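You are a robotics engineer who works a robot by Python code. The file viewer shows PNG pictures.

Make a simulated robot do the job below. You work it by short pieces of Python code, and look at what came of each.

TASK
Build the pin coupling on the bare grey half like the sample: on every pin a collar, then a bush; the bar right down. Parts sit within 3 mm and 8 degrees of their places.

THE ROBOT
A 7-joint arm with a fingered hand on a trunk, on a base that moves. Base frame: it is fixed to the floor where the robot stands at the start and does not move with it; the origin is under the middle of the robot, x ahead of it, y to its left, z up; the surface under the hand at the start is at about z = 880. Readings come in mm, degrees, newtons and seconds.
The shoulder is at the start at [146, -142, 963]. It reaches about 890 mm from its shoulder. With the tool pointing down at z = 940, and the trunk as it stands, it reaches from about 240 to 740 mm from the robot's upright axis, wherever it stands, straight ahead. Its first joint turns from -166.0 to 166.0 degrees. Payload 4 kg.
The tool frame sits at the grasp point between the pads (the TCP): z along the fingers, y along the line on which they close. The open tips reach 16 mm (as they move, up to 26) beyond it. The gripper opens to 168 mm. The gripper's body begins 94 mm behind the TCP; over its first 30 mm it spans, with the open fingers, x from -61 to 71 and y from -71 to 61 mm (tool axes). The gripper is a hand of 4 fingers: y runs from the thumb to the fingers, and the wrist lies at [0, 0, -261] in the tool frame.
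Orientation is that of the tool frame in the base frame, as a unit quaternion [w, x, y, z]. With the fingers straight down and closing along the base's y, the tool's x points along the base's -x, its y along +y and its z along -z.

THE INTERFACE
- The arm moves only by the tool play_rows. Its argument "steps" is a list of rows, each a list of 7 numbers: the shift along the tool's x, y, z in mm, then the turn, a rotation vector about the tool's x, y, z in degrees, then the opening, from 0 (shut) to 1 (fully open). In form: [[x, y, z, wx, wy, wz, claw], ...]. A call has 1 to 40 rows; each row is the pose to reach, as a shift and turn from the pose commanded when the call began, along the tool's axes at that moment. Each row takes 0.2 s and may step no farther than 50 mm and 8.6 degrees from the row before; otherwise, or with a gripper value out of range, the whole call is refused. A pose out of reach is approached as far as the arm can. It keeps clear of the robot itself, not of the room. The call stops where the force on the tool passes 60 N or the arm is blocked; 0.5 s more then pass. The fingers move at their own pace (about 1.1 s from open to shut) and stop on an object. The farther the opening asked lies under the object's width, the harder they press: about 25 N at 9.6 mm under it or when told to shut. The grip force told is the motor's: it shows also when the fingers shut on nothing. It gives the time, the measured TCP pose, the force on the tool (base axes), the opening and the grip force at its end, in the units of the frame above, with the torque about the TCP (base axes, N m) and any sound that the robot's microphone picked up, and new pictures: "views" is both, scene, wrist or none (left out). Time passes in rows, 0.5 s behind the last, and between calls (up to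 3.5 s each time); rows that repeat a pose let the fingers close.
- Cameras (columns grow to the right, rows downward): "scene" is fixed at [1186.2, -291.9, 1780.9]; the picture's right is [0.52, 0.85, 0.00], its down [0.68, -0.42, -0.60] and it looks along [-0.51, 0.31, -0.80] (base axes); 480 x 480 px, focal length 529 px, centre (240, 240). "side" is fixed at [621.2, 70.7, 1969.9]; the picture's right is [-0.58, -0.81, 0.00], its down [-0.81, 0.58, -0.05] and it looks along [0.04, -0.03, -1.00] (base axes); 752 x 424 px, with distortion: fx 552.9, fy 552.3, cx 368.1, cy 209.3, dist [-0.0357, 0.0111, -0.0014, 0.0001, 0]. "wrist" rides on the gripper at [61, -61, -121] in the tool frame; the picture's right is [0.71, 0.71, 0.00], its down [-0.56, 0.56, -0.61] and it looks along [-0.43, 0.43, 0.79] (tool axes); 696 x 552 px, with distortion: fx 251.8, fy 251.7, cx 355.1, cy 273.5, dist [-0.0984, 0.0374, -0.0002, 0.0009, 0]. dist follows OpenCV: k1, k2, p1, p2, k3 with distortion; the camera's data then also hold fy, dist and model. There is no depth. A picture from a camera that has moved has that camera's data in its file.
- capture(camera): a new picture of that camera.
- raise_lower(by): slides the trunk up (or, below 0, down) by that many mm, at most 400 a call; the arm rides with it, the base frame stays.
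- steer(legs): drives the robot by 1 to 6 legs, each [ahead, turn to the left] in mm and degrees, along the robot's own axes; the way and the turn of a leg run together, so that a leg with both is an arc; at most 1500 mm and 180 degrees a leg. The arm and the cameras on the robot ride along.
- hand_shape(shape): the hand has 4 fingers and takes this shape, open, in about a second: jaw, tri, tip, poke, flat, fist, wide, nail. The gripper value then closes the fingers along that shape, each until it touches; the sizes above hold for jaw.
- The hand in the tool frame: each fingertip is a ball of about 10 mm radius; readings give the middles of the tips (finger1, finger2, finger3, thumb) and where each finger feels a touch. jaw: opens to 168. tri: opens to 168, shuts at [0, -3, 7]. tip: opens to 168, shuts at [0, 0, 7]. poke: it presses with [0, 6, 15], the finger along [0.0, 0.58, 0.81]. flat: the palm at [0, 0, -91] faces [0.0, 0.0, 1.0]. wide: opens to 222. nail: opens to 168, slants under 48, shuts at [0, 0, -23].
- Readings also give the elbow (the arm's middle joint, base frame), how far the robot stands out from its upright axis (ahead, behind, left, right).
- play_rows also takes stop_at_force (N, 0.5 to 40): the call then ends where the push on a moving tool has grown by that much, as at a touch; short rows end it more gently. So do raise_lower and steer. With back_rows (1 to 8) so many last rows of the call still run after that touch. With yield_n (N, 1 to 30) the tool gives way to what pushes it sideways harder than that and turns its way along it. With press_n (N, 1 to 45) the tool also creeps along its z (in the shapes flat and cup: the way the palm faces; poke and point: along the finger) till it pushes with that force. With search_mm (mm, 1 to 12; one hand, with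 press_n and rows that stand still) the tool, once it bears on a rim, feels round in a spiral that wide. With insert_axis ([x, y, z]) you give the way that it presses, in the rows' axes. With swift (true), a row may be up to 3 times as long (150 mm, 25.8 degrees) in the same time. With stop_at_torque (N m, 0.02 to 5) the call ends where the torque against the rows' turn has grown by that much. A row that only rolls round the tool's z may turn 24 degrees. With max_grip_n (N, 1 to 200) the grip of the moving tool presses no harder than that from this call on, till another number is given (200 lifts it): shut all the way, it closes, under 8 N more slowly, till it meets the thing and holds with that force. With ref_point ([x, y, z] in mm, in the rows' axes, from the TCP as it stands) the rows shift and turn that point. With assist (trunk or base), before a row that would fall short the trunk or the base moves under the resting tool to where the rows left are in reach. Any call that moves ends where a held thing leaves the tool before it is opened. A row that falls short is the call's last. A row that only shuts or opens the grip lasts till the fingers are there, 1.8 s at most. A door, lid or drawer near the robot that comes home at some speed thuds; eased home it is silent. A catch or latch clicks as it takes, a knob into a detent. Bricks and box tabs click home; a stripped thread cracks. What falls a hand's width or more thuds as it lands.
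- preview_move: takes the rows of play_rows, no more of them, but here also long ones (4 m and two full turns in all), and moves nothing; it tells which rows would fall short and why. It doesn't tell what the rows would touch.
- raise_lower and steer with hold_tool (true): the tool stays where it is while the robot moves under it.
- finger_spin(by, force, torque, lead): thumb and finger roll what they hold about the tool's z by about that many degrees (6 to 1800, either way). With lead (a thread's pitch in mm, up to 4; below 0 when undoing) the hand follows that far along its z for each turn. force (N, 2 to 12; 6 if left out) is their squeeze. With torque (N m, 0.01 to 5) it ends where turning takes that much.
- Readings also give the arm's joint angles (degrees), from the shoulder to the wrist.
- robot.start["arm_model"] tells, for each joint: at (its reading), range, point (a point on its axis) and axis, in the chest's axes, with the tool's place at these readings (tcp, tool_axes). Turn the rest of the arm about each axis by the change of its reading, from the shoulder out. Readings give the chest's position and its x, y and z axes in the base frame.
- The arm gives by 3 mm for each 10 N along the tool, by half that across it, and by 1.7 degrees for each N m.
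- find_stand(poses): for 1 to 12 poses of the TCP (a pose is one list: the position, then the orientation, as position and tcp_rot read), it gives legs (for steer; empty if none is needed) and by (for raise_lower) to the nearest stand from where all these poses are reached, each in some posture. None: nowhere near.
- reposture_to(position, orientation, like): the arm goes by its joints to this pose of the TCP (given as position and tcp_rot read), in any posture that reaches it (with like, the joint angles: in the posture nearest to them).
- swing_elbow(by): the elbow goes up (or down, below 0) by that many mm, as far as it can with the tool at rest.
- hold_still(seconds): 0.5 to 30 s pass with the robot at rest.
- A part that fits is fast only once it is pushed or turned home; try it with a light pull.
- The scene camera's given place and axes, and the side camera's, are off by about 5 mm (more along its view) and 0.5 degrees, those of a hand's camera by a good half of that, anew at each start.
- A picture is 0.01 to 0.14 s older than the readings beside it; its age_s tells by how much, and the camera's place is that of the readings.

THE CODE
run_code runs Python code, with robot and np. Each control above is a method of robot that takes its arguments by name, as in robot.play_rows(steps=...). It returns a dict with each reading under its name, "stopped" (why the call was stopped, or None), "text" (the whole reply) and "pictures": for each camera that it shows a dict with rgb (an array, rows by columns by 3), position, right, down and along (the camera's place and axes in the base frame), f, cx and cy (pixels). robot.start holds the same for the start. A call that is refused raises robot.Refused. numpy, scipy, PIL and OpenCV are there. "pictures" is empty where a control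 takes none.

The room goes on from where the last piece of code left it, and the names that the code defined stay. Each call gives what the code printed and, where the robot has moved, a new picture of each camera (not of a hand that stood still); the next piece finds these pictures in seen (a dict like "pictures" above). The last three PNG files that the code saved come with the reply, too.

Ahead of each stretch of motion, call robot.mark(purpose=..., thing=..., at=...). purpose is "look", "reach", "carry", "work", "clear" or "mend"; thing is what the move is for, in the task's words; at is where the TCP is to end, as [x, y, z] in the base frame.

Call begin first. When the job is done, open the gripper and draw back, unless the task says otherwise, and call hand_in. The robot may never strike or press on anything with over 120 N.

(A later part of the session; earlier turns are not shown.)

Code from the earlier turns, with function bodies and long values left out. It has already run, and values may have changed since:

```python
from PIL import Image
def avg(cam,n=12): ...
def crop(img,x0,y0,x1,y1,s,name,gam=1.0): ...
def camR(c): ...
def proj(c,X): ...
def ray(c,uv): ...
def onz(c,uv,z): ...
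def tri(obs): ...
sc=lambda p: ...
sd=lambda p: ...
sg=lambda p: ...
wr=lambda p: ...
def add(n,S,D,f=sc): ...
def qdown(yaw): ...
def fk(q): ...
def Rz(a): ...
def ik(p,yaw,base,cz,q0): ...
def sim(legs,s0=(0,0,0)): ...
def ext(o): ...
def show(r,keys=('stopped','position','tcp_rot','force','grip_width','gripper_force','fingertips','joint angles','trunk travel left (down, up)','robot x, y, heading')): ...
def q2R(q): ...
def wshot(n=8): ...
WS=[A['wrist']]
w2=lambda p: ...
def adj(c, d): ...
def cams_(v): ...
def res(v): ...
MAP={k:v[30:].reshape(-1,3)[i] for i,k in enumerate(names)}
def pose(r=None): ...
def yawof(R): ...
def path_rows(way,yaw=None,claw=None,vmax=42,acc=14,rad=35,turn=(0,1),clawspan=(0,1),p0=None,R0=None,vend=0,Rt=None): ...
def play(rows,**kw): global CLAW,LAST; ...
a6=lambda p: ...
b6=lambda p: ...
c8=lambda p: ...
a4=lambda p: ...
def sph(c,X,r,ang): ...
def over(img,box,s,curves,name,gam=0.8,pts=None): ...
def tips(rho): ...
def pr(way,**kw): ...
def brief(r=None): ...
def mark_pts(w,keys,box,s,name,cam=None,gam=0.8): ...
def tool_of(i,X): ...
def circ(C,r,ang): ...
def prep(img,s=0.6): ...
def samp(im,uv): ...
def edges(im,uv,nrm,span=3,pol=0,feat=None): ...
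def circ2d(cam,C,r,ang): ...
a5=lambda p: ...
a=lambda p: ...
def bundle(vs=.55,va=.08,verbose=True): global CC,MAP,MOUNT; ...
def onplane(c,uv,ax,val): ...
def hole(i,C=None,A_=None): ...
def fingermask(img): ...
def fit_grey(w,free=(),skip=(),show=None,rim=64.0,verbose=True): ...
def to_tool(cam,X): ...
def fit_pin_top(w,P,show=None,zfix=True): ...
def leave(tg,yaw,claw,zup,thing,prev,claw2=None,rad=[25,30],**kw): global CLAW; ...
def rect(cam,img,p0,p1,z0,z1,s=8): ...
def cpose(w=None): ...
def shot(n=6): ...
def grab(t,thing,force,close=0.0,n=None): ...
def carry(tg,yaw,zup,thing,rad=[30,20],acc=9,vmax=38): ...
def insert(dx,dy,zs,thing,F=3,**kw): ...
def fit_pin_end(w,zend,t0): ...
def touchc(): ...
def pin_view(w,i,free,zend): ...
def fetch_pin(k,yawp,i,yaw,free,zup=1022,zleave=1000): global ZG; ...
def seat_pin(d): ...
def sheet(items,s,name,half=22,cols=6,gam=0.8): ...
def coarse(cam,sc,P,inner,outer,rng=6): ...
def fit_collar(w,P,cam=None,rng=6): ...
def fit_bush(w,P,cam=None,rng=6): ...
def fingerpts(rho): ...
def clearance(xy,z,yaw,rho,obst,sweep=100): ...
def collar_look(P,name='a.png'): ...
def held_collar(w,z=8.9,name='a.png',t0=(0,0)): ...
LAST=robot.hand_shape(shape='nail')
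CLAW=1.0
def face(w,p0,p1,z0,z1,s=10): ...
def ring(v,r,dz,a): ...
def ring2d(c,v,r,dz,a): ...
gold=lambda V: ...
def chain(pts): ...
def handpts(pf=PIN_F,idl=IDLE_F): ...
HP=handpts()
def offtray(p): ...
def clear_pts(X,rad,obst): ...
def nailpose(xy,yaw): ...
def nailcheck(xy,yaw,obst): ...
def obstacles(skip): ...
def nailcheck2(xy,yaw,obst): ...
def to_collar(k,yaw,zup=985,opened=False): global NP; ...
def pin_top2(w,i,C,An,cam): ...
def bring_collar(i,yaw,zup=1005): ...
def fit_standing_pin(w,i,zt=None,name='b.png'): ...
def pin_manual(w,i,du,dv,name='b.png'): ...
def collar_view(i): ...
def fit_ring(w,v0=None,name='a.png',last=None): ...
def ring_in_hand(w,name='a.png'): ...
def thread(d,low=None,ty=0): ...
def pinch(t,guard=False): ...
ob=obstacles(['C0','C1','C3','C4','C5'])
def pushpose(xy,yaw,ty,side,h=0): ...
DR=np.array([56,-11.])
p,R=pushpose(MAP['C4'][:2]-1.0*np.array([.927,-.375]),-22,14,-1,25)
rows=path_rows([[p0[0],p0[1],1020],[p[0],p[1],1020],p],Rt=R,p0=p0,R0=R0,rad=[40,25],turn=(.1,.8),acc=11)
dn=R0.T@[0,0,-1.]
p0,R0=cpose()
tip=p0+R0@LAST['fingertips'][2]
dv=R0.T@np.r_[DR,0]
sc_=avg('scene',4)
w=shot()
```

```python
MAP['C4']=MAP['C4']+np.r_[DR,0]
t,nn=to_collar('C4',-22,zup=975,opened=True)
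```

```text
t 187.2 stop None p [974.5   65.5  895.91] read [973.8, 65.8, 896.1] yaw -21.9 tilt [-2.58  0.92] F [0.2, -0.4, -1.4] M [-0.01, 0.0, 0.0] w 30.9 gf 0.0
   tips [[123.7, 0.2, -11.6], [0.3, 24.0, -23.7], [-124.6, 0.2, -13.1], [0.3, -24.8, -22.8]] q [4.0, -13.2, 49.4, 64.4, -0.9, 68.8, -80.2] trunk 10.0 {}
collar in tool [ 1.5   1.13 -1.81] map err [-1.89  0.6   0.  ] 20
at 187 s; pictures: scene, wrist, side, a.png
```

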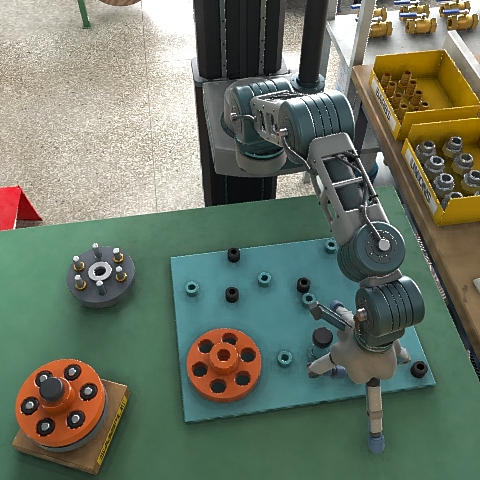

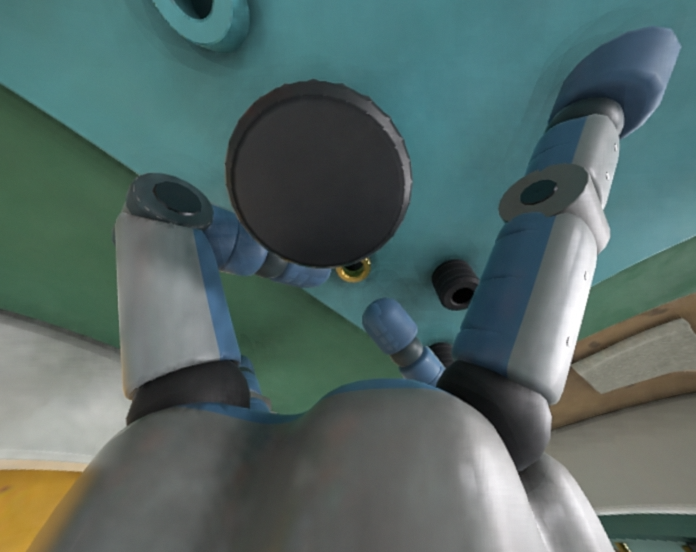

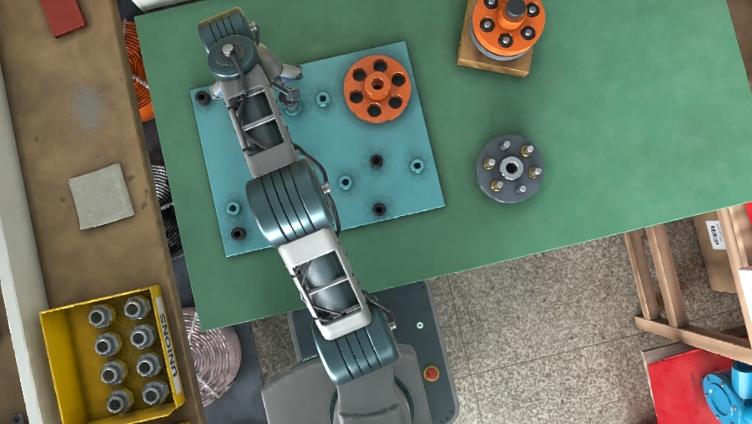

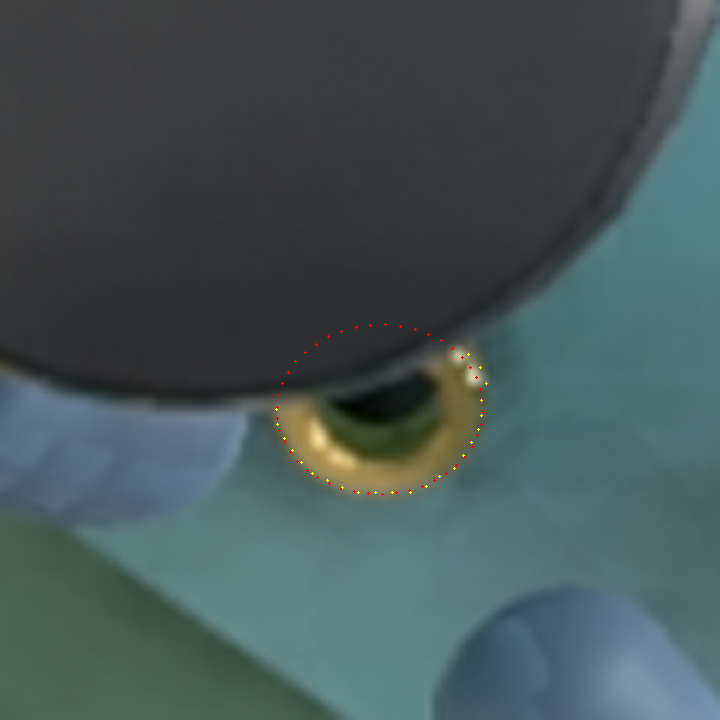

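```python
import inspect
print(cpose(), t, CLAW)
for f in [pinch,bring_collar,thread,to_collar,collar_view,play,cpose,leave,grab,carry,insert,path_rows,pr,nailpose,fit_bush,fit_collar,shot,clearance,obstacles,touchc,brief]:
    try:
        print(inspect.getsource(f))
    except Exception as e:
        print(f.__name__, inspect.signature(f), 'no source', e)
```

```text
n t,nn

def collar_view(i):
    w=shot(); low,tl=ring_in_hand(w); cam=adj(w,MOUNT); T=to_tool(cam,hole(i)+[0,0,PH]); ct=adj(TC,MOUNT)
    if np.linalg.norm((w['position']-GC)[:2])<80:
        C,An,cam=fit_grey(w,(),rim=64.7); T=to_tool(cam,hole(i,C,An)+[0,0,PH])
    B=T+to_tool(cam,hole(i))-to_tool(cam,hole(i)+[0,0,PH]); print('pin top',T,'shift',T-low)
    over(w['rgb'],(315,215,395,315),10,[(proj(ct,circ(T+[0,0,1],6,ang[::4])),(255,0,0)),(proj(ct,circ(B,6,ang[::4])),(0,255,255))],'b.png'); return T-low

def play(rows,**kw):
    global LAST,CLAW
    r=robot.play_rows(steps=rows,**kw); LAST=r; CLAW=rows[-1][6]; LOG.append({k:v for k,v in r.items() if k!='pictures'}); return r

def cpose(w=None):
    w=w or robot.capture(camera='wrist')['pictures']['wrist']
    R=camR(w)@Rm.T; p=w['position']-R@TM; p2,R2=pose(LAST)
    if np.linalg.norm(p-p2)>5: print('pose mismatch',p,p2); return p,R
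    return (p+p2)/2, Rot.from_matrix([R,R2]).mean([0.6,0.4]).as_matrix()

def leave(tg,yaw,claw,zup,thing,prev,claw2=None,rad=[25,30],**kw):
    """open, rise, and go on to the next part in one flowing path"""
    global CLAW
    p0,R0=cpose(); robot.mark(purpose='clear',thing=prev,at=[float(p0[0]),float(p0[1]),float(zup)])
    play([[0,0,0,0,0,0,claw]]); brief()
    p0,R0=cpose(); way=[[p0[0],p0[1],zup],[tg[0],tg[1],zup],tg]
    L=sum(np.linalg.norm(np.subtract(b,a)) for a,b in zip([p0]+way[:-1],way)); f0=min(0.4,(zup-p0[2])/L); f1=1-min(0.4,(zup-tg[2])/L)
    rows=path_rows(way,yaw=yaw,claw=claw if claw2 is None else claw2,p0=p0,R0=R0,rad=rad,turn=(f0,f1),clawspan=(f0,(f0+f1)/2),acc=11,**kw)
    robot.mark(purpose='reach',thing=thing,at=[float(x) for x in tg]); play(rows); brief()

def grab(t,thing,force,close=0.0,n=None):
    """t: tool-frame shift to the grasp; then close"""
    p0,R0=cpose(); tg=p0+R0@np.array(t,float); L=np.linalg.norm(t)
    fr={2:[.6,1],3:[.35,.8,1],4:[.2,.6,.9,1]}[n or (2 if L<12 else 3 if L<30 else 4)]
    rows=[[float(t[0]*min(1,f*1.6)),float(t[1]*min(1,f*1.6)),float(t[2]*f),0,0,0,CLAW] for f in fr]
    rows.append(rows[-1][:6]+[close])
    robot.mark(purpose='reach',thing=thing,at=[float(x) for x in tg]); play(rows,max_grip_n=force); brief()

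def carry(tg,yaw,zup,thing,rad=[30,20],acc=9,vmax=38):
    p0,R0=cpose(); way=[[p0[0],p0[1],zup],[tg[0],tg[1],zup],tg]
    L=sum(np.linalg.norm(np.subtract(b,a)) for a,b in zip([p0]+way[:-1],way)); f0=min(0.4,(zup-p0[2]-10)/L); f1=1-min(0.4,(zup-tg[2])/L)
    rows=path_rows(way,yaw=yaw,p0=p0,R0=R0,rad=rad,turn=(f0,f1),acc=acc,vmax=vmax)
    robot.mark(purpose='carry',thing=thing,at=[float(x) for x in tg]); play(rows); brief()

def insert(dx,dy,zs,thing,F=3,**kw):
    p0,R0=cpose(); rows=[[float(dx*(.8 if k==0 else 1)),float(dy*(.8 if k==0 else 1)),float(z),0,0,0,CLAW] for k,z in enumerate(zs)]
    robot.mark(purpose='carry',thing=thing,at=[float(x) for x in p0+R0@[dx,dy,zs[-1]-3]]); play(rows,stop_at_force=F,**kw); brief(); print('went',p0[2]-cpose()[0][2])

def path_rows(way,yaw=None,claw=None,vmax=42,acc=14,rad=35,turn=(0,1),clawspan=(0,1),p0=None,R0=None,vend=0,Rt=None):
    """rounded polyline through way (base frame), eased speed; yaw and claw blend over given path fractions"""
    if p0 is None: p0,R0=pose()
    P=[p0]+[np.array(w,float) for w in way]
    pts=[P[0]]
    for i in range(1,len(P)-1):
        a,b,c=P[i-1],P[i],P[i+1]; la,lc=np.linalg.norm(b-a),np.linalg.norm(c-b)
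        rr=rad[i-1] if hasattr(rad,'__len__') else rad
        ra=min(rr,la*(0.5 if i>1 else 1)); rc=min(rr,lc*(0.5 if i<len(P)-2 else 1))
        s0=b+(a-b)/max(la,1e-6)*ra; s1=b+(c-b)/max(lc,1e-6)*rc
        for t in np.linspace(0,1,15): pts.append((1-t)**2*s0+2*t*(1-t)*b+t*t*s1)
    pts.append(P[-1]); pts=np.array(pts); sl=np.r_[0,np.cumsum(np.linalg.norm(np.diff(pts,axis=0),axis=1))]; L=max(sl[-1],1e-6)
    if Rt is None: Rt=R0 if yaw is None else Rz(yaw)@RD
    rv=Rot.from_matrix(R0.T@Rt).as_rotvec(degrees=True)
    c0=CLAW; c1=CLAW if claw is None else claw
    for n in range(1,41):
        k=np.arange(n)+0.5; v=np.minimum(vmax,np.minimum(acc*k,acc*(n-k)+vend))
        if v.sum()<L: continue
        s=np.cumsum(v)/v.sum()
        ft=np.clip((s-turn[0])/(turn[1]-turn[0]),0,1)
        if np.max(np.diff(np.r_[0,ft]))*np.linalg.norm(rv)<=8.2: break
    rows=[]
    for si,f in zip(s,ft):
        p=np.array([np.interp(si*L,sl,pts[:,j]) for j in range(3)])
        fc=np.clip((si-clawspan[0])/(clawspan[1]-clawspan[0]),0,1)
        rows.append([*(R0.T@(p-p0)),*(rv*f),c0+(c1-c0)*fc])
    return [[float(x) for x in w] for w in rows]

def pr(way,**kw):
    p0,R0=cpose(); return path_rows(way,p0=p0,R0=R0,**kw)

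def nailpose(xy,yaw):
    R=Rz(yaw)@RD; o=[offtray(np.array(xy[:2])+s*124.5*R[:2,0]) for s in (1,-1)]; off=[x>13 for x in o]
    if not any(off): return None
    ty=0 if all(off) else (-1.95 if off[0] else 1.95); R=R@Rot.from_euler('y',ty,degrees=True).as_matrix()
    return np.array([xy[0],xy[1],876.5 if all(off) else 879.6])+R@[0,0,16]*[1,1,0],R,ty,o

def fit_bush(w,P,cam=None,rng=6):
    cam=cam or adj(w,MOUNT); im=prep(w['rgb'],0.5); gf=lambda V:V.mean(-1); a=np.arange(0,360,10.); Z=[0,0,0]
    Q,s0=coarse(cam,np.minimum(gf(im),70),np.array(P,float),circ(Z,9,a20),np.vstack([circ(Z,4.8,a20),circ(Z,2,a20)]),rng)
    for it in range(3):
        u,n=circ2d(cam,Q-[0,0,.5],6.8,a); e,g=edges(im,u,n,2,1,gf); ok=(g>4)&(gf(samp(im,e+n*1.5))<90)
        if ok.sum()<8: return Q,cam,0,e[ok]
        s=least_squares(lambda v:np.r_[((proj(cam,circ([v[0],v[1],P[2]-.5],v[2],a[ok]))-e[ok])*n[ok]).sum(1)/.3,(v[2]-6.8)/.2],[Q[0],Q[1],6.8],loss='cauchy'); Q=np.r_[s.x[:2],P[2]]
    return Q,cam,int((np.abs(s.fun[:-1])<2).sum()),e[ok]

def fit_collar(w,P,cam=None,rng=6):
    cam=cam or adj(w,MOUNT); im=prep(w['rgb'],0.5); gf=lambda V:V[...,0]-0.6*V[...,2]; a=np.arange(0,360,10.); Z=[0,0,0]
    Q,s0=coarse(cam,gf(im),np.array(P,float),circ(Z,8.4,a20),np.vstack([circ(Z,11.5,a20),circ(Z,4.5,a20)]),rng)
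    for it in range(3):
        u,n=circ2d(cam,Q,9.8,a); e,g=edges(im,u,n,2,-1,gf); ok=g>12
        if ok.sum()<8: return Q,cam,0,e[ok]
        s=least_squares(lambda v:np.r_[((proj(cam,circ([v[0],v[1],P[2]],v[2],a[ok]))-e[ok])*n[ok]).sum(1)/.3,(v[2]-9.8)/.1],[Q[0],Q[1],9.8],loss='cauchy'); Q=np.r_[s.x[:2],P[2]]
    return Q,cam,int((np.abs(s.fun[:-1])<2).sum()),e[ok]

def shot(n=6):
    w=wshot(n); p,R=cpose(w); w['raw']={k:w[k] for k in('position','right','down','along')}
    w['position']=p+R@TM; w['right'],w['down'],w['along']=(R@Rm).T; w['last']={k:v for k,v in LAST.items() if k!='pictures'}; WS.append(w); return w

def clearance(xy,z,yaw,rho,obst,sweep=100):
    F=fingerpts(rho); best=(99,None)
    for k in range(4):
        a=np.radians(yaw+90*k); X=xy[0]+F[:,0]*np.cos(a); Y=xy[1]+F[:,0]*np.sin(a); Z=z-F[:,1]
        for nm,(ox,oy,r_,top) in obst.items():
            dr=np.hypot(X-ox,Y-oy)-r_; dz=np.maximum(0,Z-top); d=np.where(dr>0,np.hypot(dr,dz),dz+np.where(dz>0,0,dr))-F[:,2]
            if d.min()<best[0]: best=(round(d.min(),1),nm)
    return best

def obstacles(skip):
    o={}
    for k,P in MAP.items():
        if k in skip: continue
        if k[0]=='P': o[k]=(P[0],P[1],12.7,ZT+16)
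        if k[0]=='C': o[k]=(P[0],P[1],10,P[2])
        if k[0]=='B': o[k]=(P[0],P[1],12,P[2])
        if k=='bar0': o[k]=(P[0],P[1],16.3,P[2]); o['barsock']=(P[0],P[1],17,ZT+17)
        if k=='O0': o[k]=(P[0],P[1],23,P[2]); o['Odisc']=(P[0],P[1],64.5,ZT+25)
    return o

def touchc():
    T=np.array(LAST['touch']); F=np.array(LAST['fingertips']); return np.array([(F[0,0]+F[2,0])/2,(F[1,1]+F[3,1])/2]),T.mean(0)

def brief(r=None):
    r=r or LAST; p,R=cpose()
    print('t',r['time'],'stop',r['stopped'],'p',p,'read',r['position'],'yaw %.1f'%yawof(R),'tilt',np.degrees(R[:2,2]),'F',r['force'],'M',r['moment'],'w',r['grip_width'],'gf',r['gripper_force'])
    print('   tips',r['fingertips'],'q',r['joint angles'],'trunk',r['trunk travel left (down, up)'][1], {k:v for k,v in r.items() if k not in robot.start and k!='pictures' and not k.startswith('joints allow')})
at 187 s; pictures: none, as the robot has not moved
```

```python
print(cpose(), t, CLAW)
```

```text
(array([974.5 ,  65.5 , 895.91]), array([[-0.93,  0.37, -0.04],
       [ 0.37,  0.93,  0.02],
       [ 0.05, -0.  , -1.  ]])) [ 1.5   1.13 -1.81] 0.18
at 187 s; pictures: none, as the robot has not moved
```

```python
pinch(t+[0.2,0,0],True); d=bring_collar(3,-106.6,zup=1010)
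```

```text
t 188.3 stop None p [972.42  68.15 880.84] read [972.3, 68.0, 881.6] yaw -21.9 tilt [-2.35  0.8 ] F [-0.9, -0.6, 1.3] M [-0.02, -0.07, 0.0] w 30.9 gf 0.0
   tips [[123.7, 0.2, -11.6], [0.3, 24.0, -23.7], [-124.6, 0.2, -13.1], [0.3, -24.8, -22.8]] q [4.2, -13.7, 49.9, 66.6, -0.8, 66.0, -80.0] trunk 10.0 {'touch': [None, None, [-123.7, 0.3, -4.3], None]}
t 190.4 stop None p [973.27  68.11 879.62] read [973.8, 68.6, 879.8] yaw -21.9 tilt [-2.1   0.79] F [0.1, -0.5, 8.8] M [-0.05, -0.13, 0.0] w 12.5 gf 5.4
   tips [[124.1, 0.0, -13.2], [-0.7, 14.7, -25.2], [-123.8, 0.0, -12.1], [0.4, -15.3, -24.6]] q [4.3, -13.8, 50.1, 66.8, -0.7, 65.4, -80.0] trunk 10.0 {'mean force': [-0.42, 0.06, 6.2], 'touch': [[123.9, -0.2, -5.0], [1.2, 8.9, -16.3], [-123.7, -0.3, -5.8], [-1.3, -8.8, -17.7]]}
t 191.8 stop None p [971.88  67.55 901.01] read [971.1, 67.7, 901.0] yaw -21.9 tilt [-2.51  0.91] F [0.0, -0.3, -0.6] M [0.04, 0.05, 0.0] w 11.3 gf 5.1
   tips [[106.4, 0.0, 0.1], [0.5, 14.5, -23.7], [-106.6, 0.6, 0.9], [-0.5, -13.6, -24.3]] q [4.0, -13.4, 48.4, 65.3, -0.9, 68.9, -80.0] trunk 10.0 {'touch': [None, [0.7, 9.2, -14.6], None, [-0.8, -8.4, -15.1]]}
ring [ -0.84   0.42 -17.11   0.12  -3.39] low [-1.32  0.41 -9.12] score 46 [17, 10, 8, 8, 10] touch x 0.7 -0.8
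t 196.9 stop None p [ 610.41 -245.36  955.93] read [610.8, -245.4, 956.6] yaw -106.4 tilt [0.09 0.02] F [0.4, 0.9, 1.0] M [0.01, 0.04, 0.0] w 11.2 gf 5.4
   tips [[101.9, 0.0, 2.5], [0.5, 14.5, -23.7], [-103.3, 0.1, 2.7], [-0.5, -13.6, -24.3]] q [32.5, 10.8, 20.6, 99.5, -0.1, 59.9, -49.0] trunk 10.0 {'touch': [None, [-0.9, 8.9, -15.6], None, [-1.2, -9.4, -15.1]]}
ring [ -0.87   0.1  -16.8   -2.53  -7.64] low [-1.93  0.45 -8.88] score 33 [16, 0, 10, 0, 10] touch x -0.9 -1.2
grey [ 567.51 -234.67  922.93  163.41    6.3 ] d [ 0.57  1.15 -0.05] n [102] med 0.12204989484946263
pin top [-2.01 -0.19  1.7 ] shift [-0.08 -0.64 10.58]
at 197 s; pictures: scene, wrist, side, c.png, a.png, b.png
```

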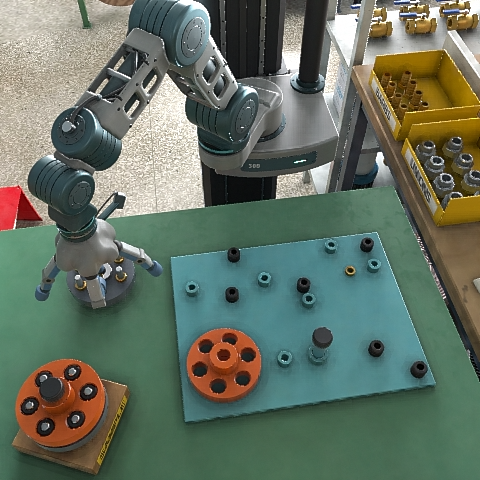

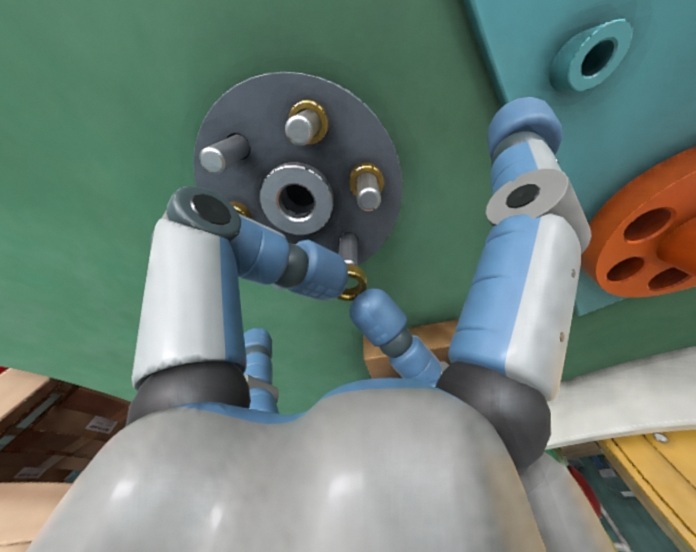

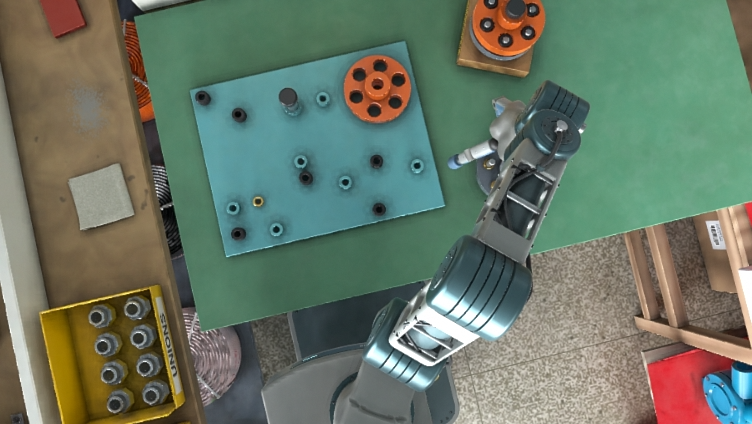

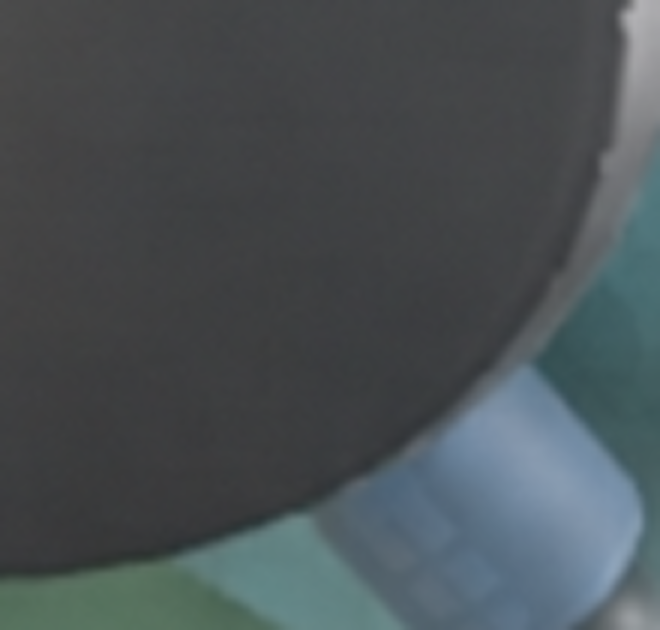

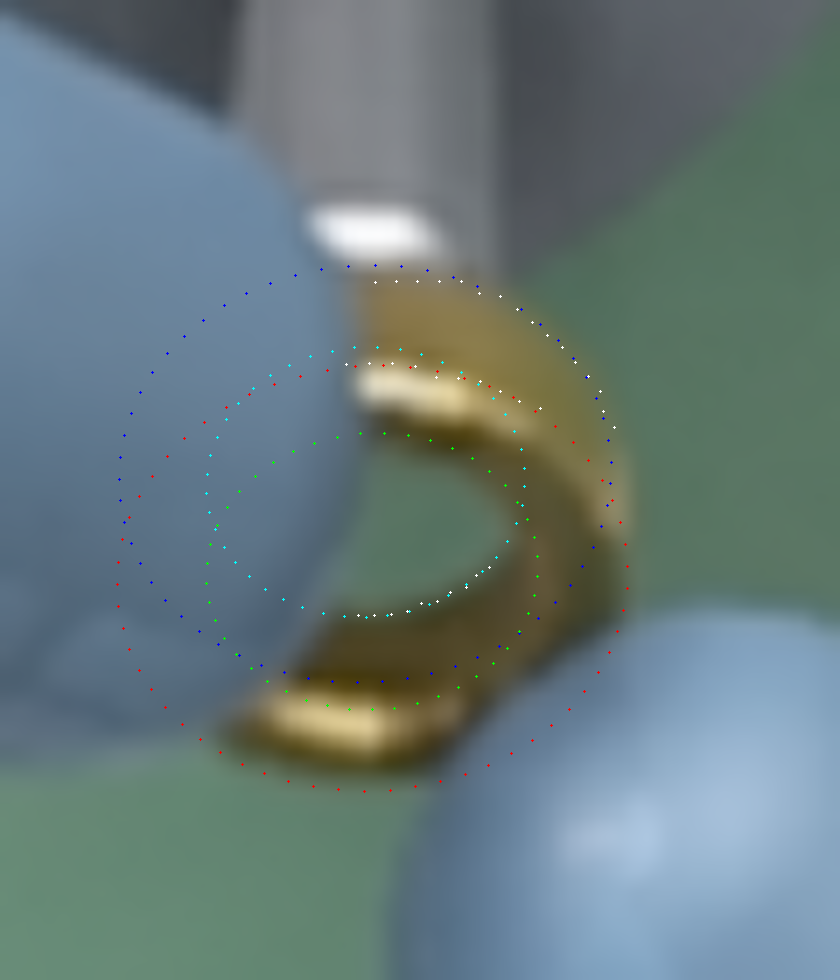

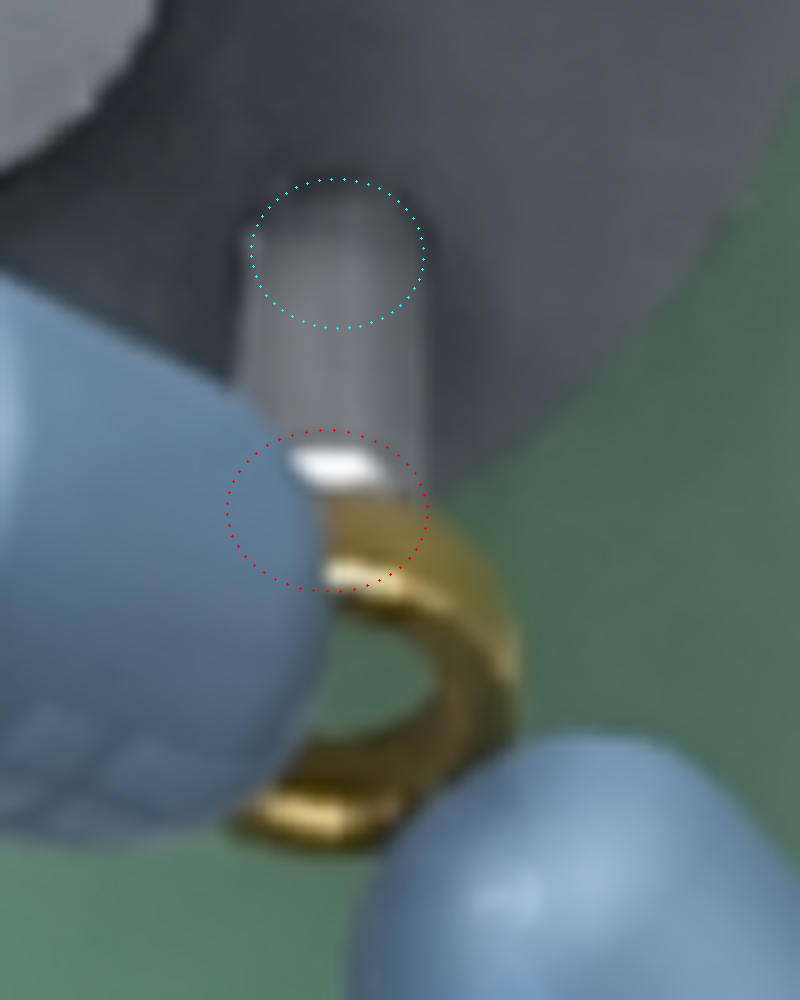

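```python
w=shot(10); w1=WS[-3]
a=np.array(crop(w['rgb'],320,245,390,320,10,None,0.8)); b=np.array(crop(w1['rgb'],320,245,390,320,10,None,0.8))
Image.fromarray(np.hstack([b,a])).save('c.png')
print(ring_in_hand(w1,'b.png')); print(ring_in_hand(w,'a.png'))
```

```text
ring [ -0.84   0.42 -17.11   0.12  -3.39] low [-1.32  0.41 -9.12] score 46 [17, 10, 8, 8, 10] touch x 0.7 -0.8
(array([-1.32,  0.41, -9.12]), array([ 0.12, -3.39]))
ring [ -0.91   0.1  -16.75  -2.7   -7.41] low [-1.94  0.48 -8.82] score 33 [16, 0, 10, 0, 10] touch x -0.9 -1.2
(array([-1.94,  0.48, -8.82]), array([-2.7 , -7.41]))
at 197 s; pictures: c.png, b.png, a.png
```

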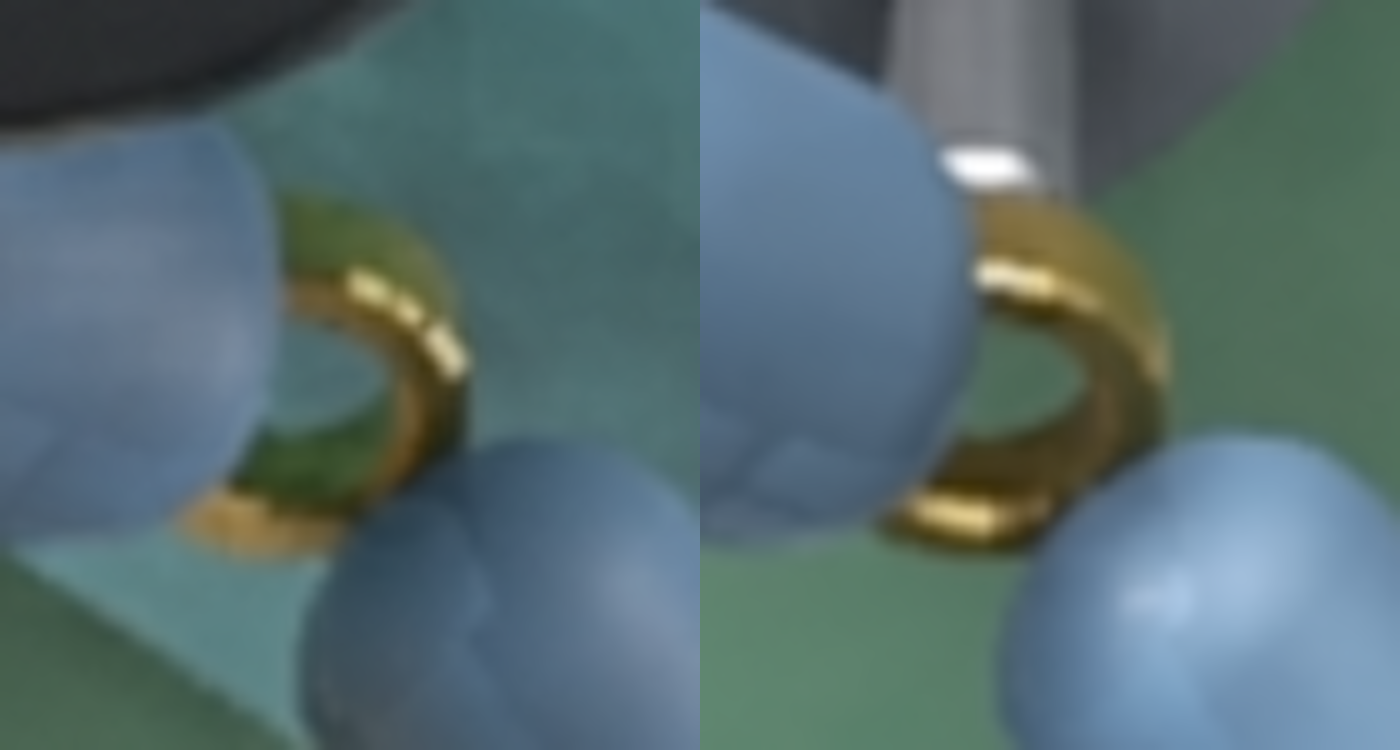

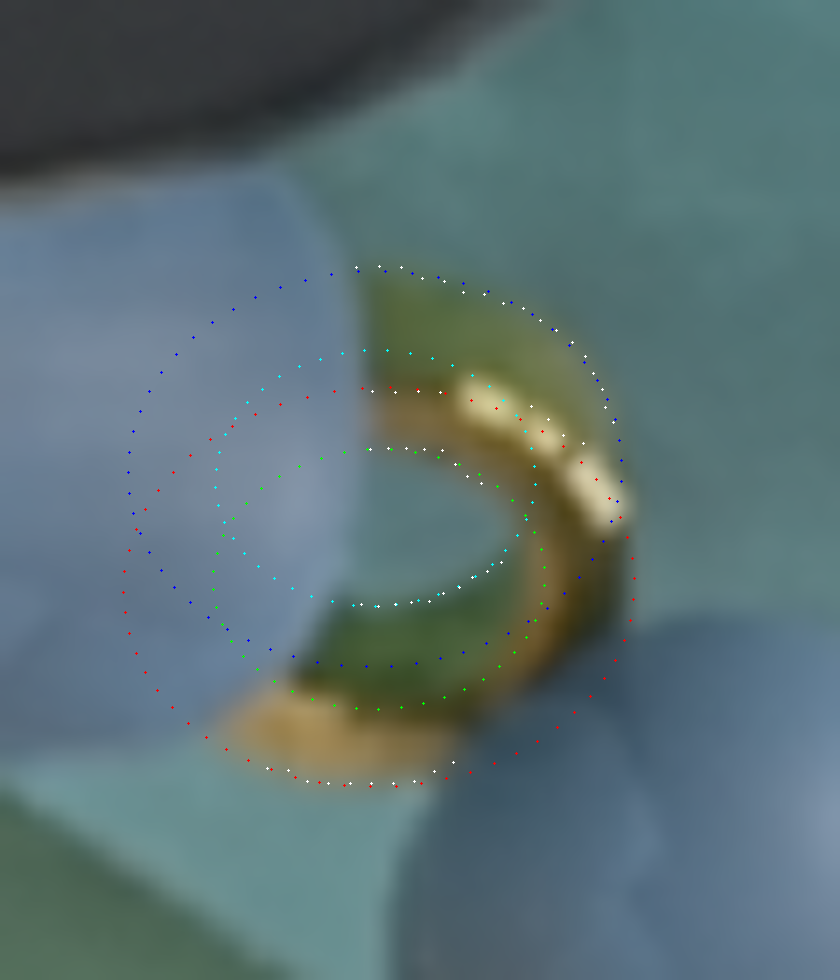

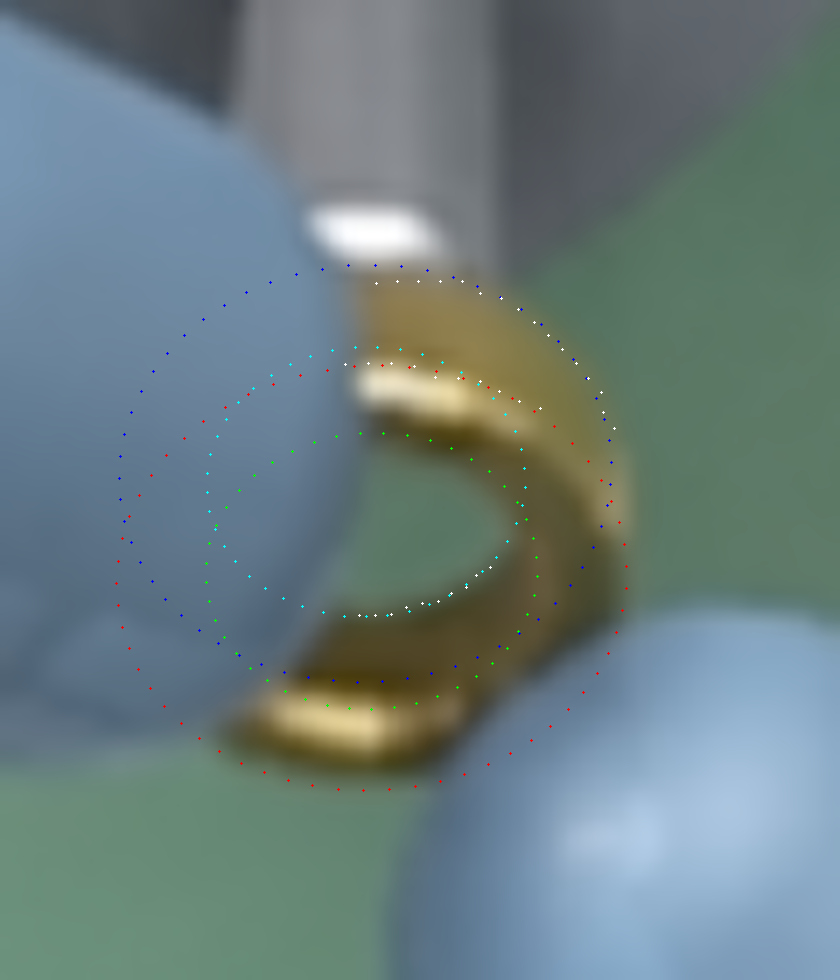

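```python
thread([-0.5,-0.5,10.8],[-1.5,0.35,-9.1],2)
t,nn=to_collar('C2',-123)
```

```text
t 198.9 stop None p [ 610.63 -246.22  925.81] read [610.6, -246.2, 925.9] yaw -106.9 tilt [0.68 1.7 ] F [0.1, -0.8, 1.2] M [0.03, -0.03, -0.01] w 11.2 gf 4.8
   tips [[101.9, 0.0, 2.5], [0.5, 14.5, -23.7], [-103.3, 0.1, 2.7], [-0.5, -13.6, -24.3]] q [32.9, 11.5, 24.5, 100.2, -2.4, 56.6, -47.7] trunk 10.0 {'touch': [None, [-1.1, 9.2, -17.1], None, [-0.9, -7.2, -16.8]]}
t 200.3 stop None p [ 610.71 -246.33  926.01] read [610.7, -246.3, 926.1] yaw -106.9 tilt [0.69 1.67] F [0.7, 0.1, 0.8] M [-0.01, 0.03, 0.01] w 30.1 gf 0.0
   tips [[121.8, 0.1, -10.6], [0.1, 24.5, -24.5], [-123.2, 0.1, -11.7], [0.1, -25.5, -23.4]] q [32.9, 11.5, 24.5, 100.2, -2.4, 56.5, -47.7] trunk 10.0 {'mean force': [-0.11, -0.19, 0.19]}
t 204.6 stop None p [795.64 196.07 897.98] read [796.8, 197.0, 897.8] yaw -123.1 tilt [-0.96 -1.42] F [-0.4, -0.1, -0.2] M [0.03, -0.02, 0.07] w 30.1 gf 0.0
   tips [[124.4, -0.4, -12.3], [0.1, 24.5, -24.5], [-123.9, 0.2, -11.8], [0.1, -25.5, -23.4]] q [-20.8, 6.0, 7.7, 131.1, 2.1, 41.9, 24.3] trunk 10.0 {}
collar in tool [2.49 2.11 0.21] map err [-0.09  0.99  0.  ] 33
at 205 s; pictures: scene, wrist, side, c.png, a.png
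```

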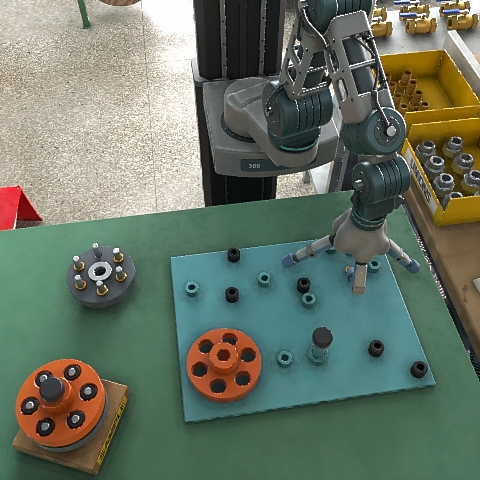

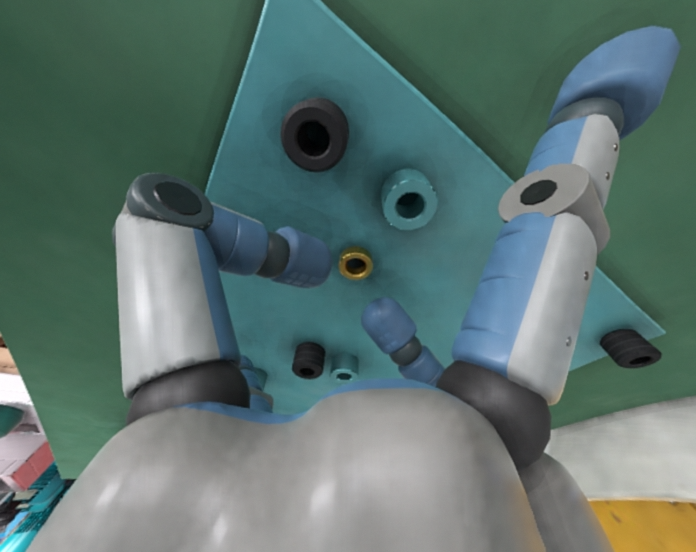

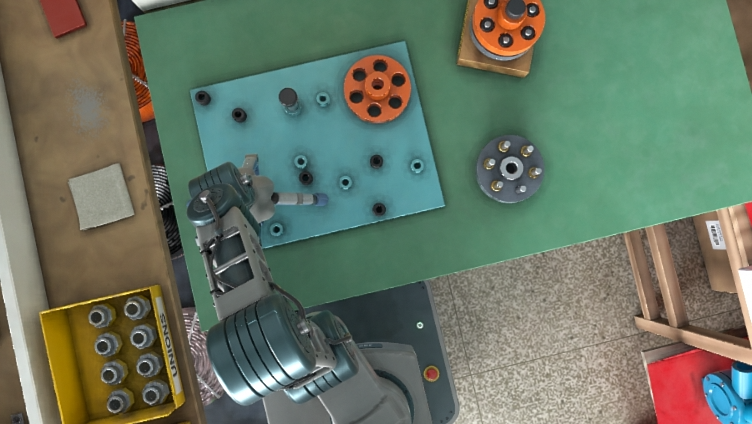

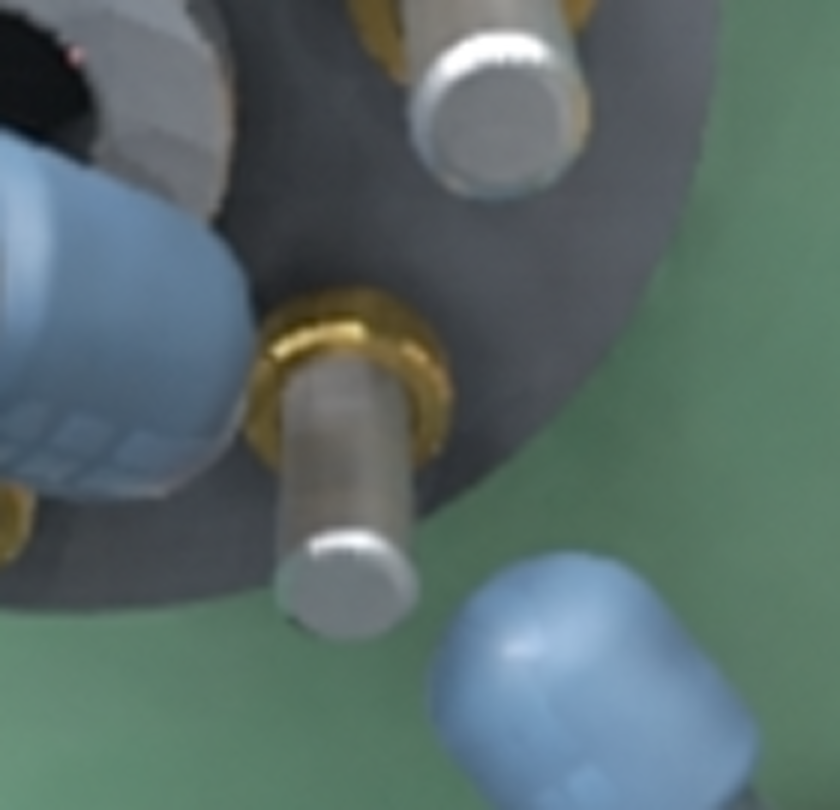

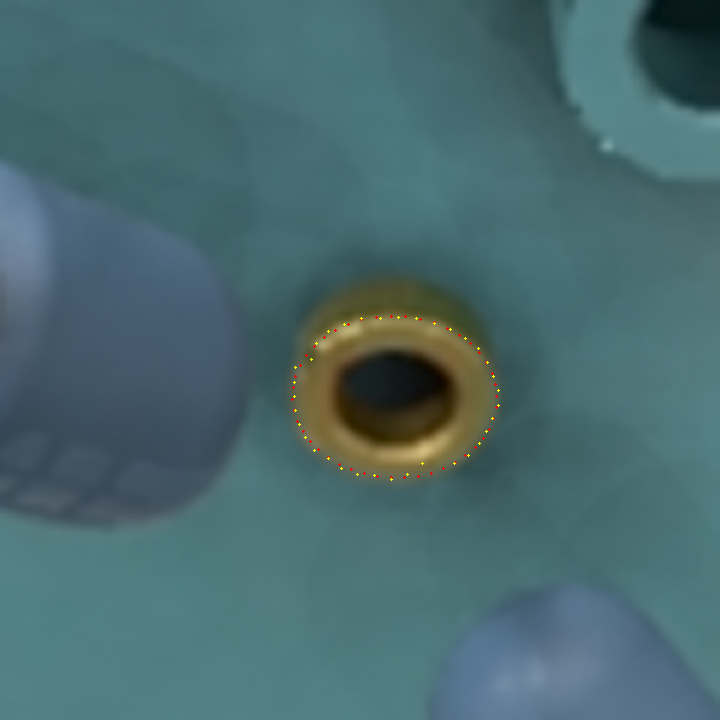

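```python
pinch(t+[0.3,0,0]); d=bring_collar(0,-106.6)
```

```text
t 205.4 stop None p [799.49 196.4  881.88] read [800.2, 195.8, 882.6] yaw -123.1 tilt [-1.   -1.43] F [0.6, 0.4, 0.2] M [-0.09, 0.06, 0.01] w 30.1 gf 0.1
   tips [[124.4, -0.4, -12.3], [0.1, 24.5, -24.5], [-123.7, 0.2, -13.3], [0.1, -25.5, -23.4]] q [-20.9, 5.9, 11.2, 131.0, 2.1, 38.6, 24.6] trunk 10.0 {'touch': [None, None, [-123.8, -0.6, -3.9], None]}
t 207.4 stop None p [799.15 196.95 879.23] read [798.9, 196.8, 879.4] yaw -123.0 tilt [-0.94 -1.6 ] F [-0.5, 0.1, 8.6] M [-0.07, 0.02, -0.01] w 13.0 gf 5.0
   tips [[124.4, -0.4, -12.3], [-0.4, 15.6, -25.4], [-124.6, 0.8, -13.6], [0.0, -14.0, -24.0]] q [-21.0, 5.8, 11.7, 131.1, 2.2, 37.9, 24.7] trunk 10.0 {'mean force': [0.05, 0.65, 5.39], 'touch': [[123.7, 0.6, -4.5], [0.4, 9.9, -18.3], [-125.2, 0.9, -6.0], [-0.3, -8.3, -18.0]]}
t 208.7 stop None p [799.35 196.82 902.5 ] read [799.5, 196.5, 904.1] yaw -123.0 tilt [-0.85 -1.34] F [-0.4, 0.1, -0.4] M [0.03, 0.01, -0.02] w 11.2 gf 5.0
   tips [[105.3, 0.1, 1.1], [0.1, 15.5, -23.8], [-107.5, 0.6, 0.1], [0.0, -14.0, -24.0]] q [-20.9, 5.8, 7.6, 130.2, 2.1, 42.9, 24.5] trunk 10.0 {'touch': [None, [-0.3, 10.2, -14.5], None, [-1.5, -7.9, -15.6]]}
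ring [ -1.27   0.95 -15.77  -2.51  -3.13] low [-1.71  1.3  -7.79] score 41 [18, 10, 10, 2, 10] touch x -0.3 -1.5
t 213.7 stop None p [ 525.25 -222.32  956.93] read [525.0, -222.6, 957.2] yaw -106.5 tilt [-0.33 -0.19] F [0.4, 0.3, 0.2] M [-0.01, 0.0, 0.02] w 10.8 gf 5.6
   tips [[102.6, 0.5, 2.8], [0.1, 15.5, -23.8], [-103.4, 0.4, 2.8], [0.0, -14.0, -24.0]] q [40.5, 9.9, 9.3, 115.0, 0.7, 55.7, -56.6] trunk 10.0 {'touch': [None, [0.3, 9.8, -15.1], None, [-1.5, -7.3, -15.0]]}
ring [ -1.44   1.   -15.42  -3.23  -2.65] low [-1.81  1.45 -7.44] score 39 [16, 11, 7, 0, 9] touch x 0.3 -1.5
pin top [-1.03 -0.18  2.66] shift [ 0.78 -1.63 10.11]
at 214 s; pictures: scene, wrist, side, c.png, a.png, b.png
```

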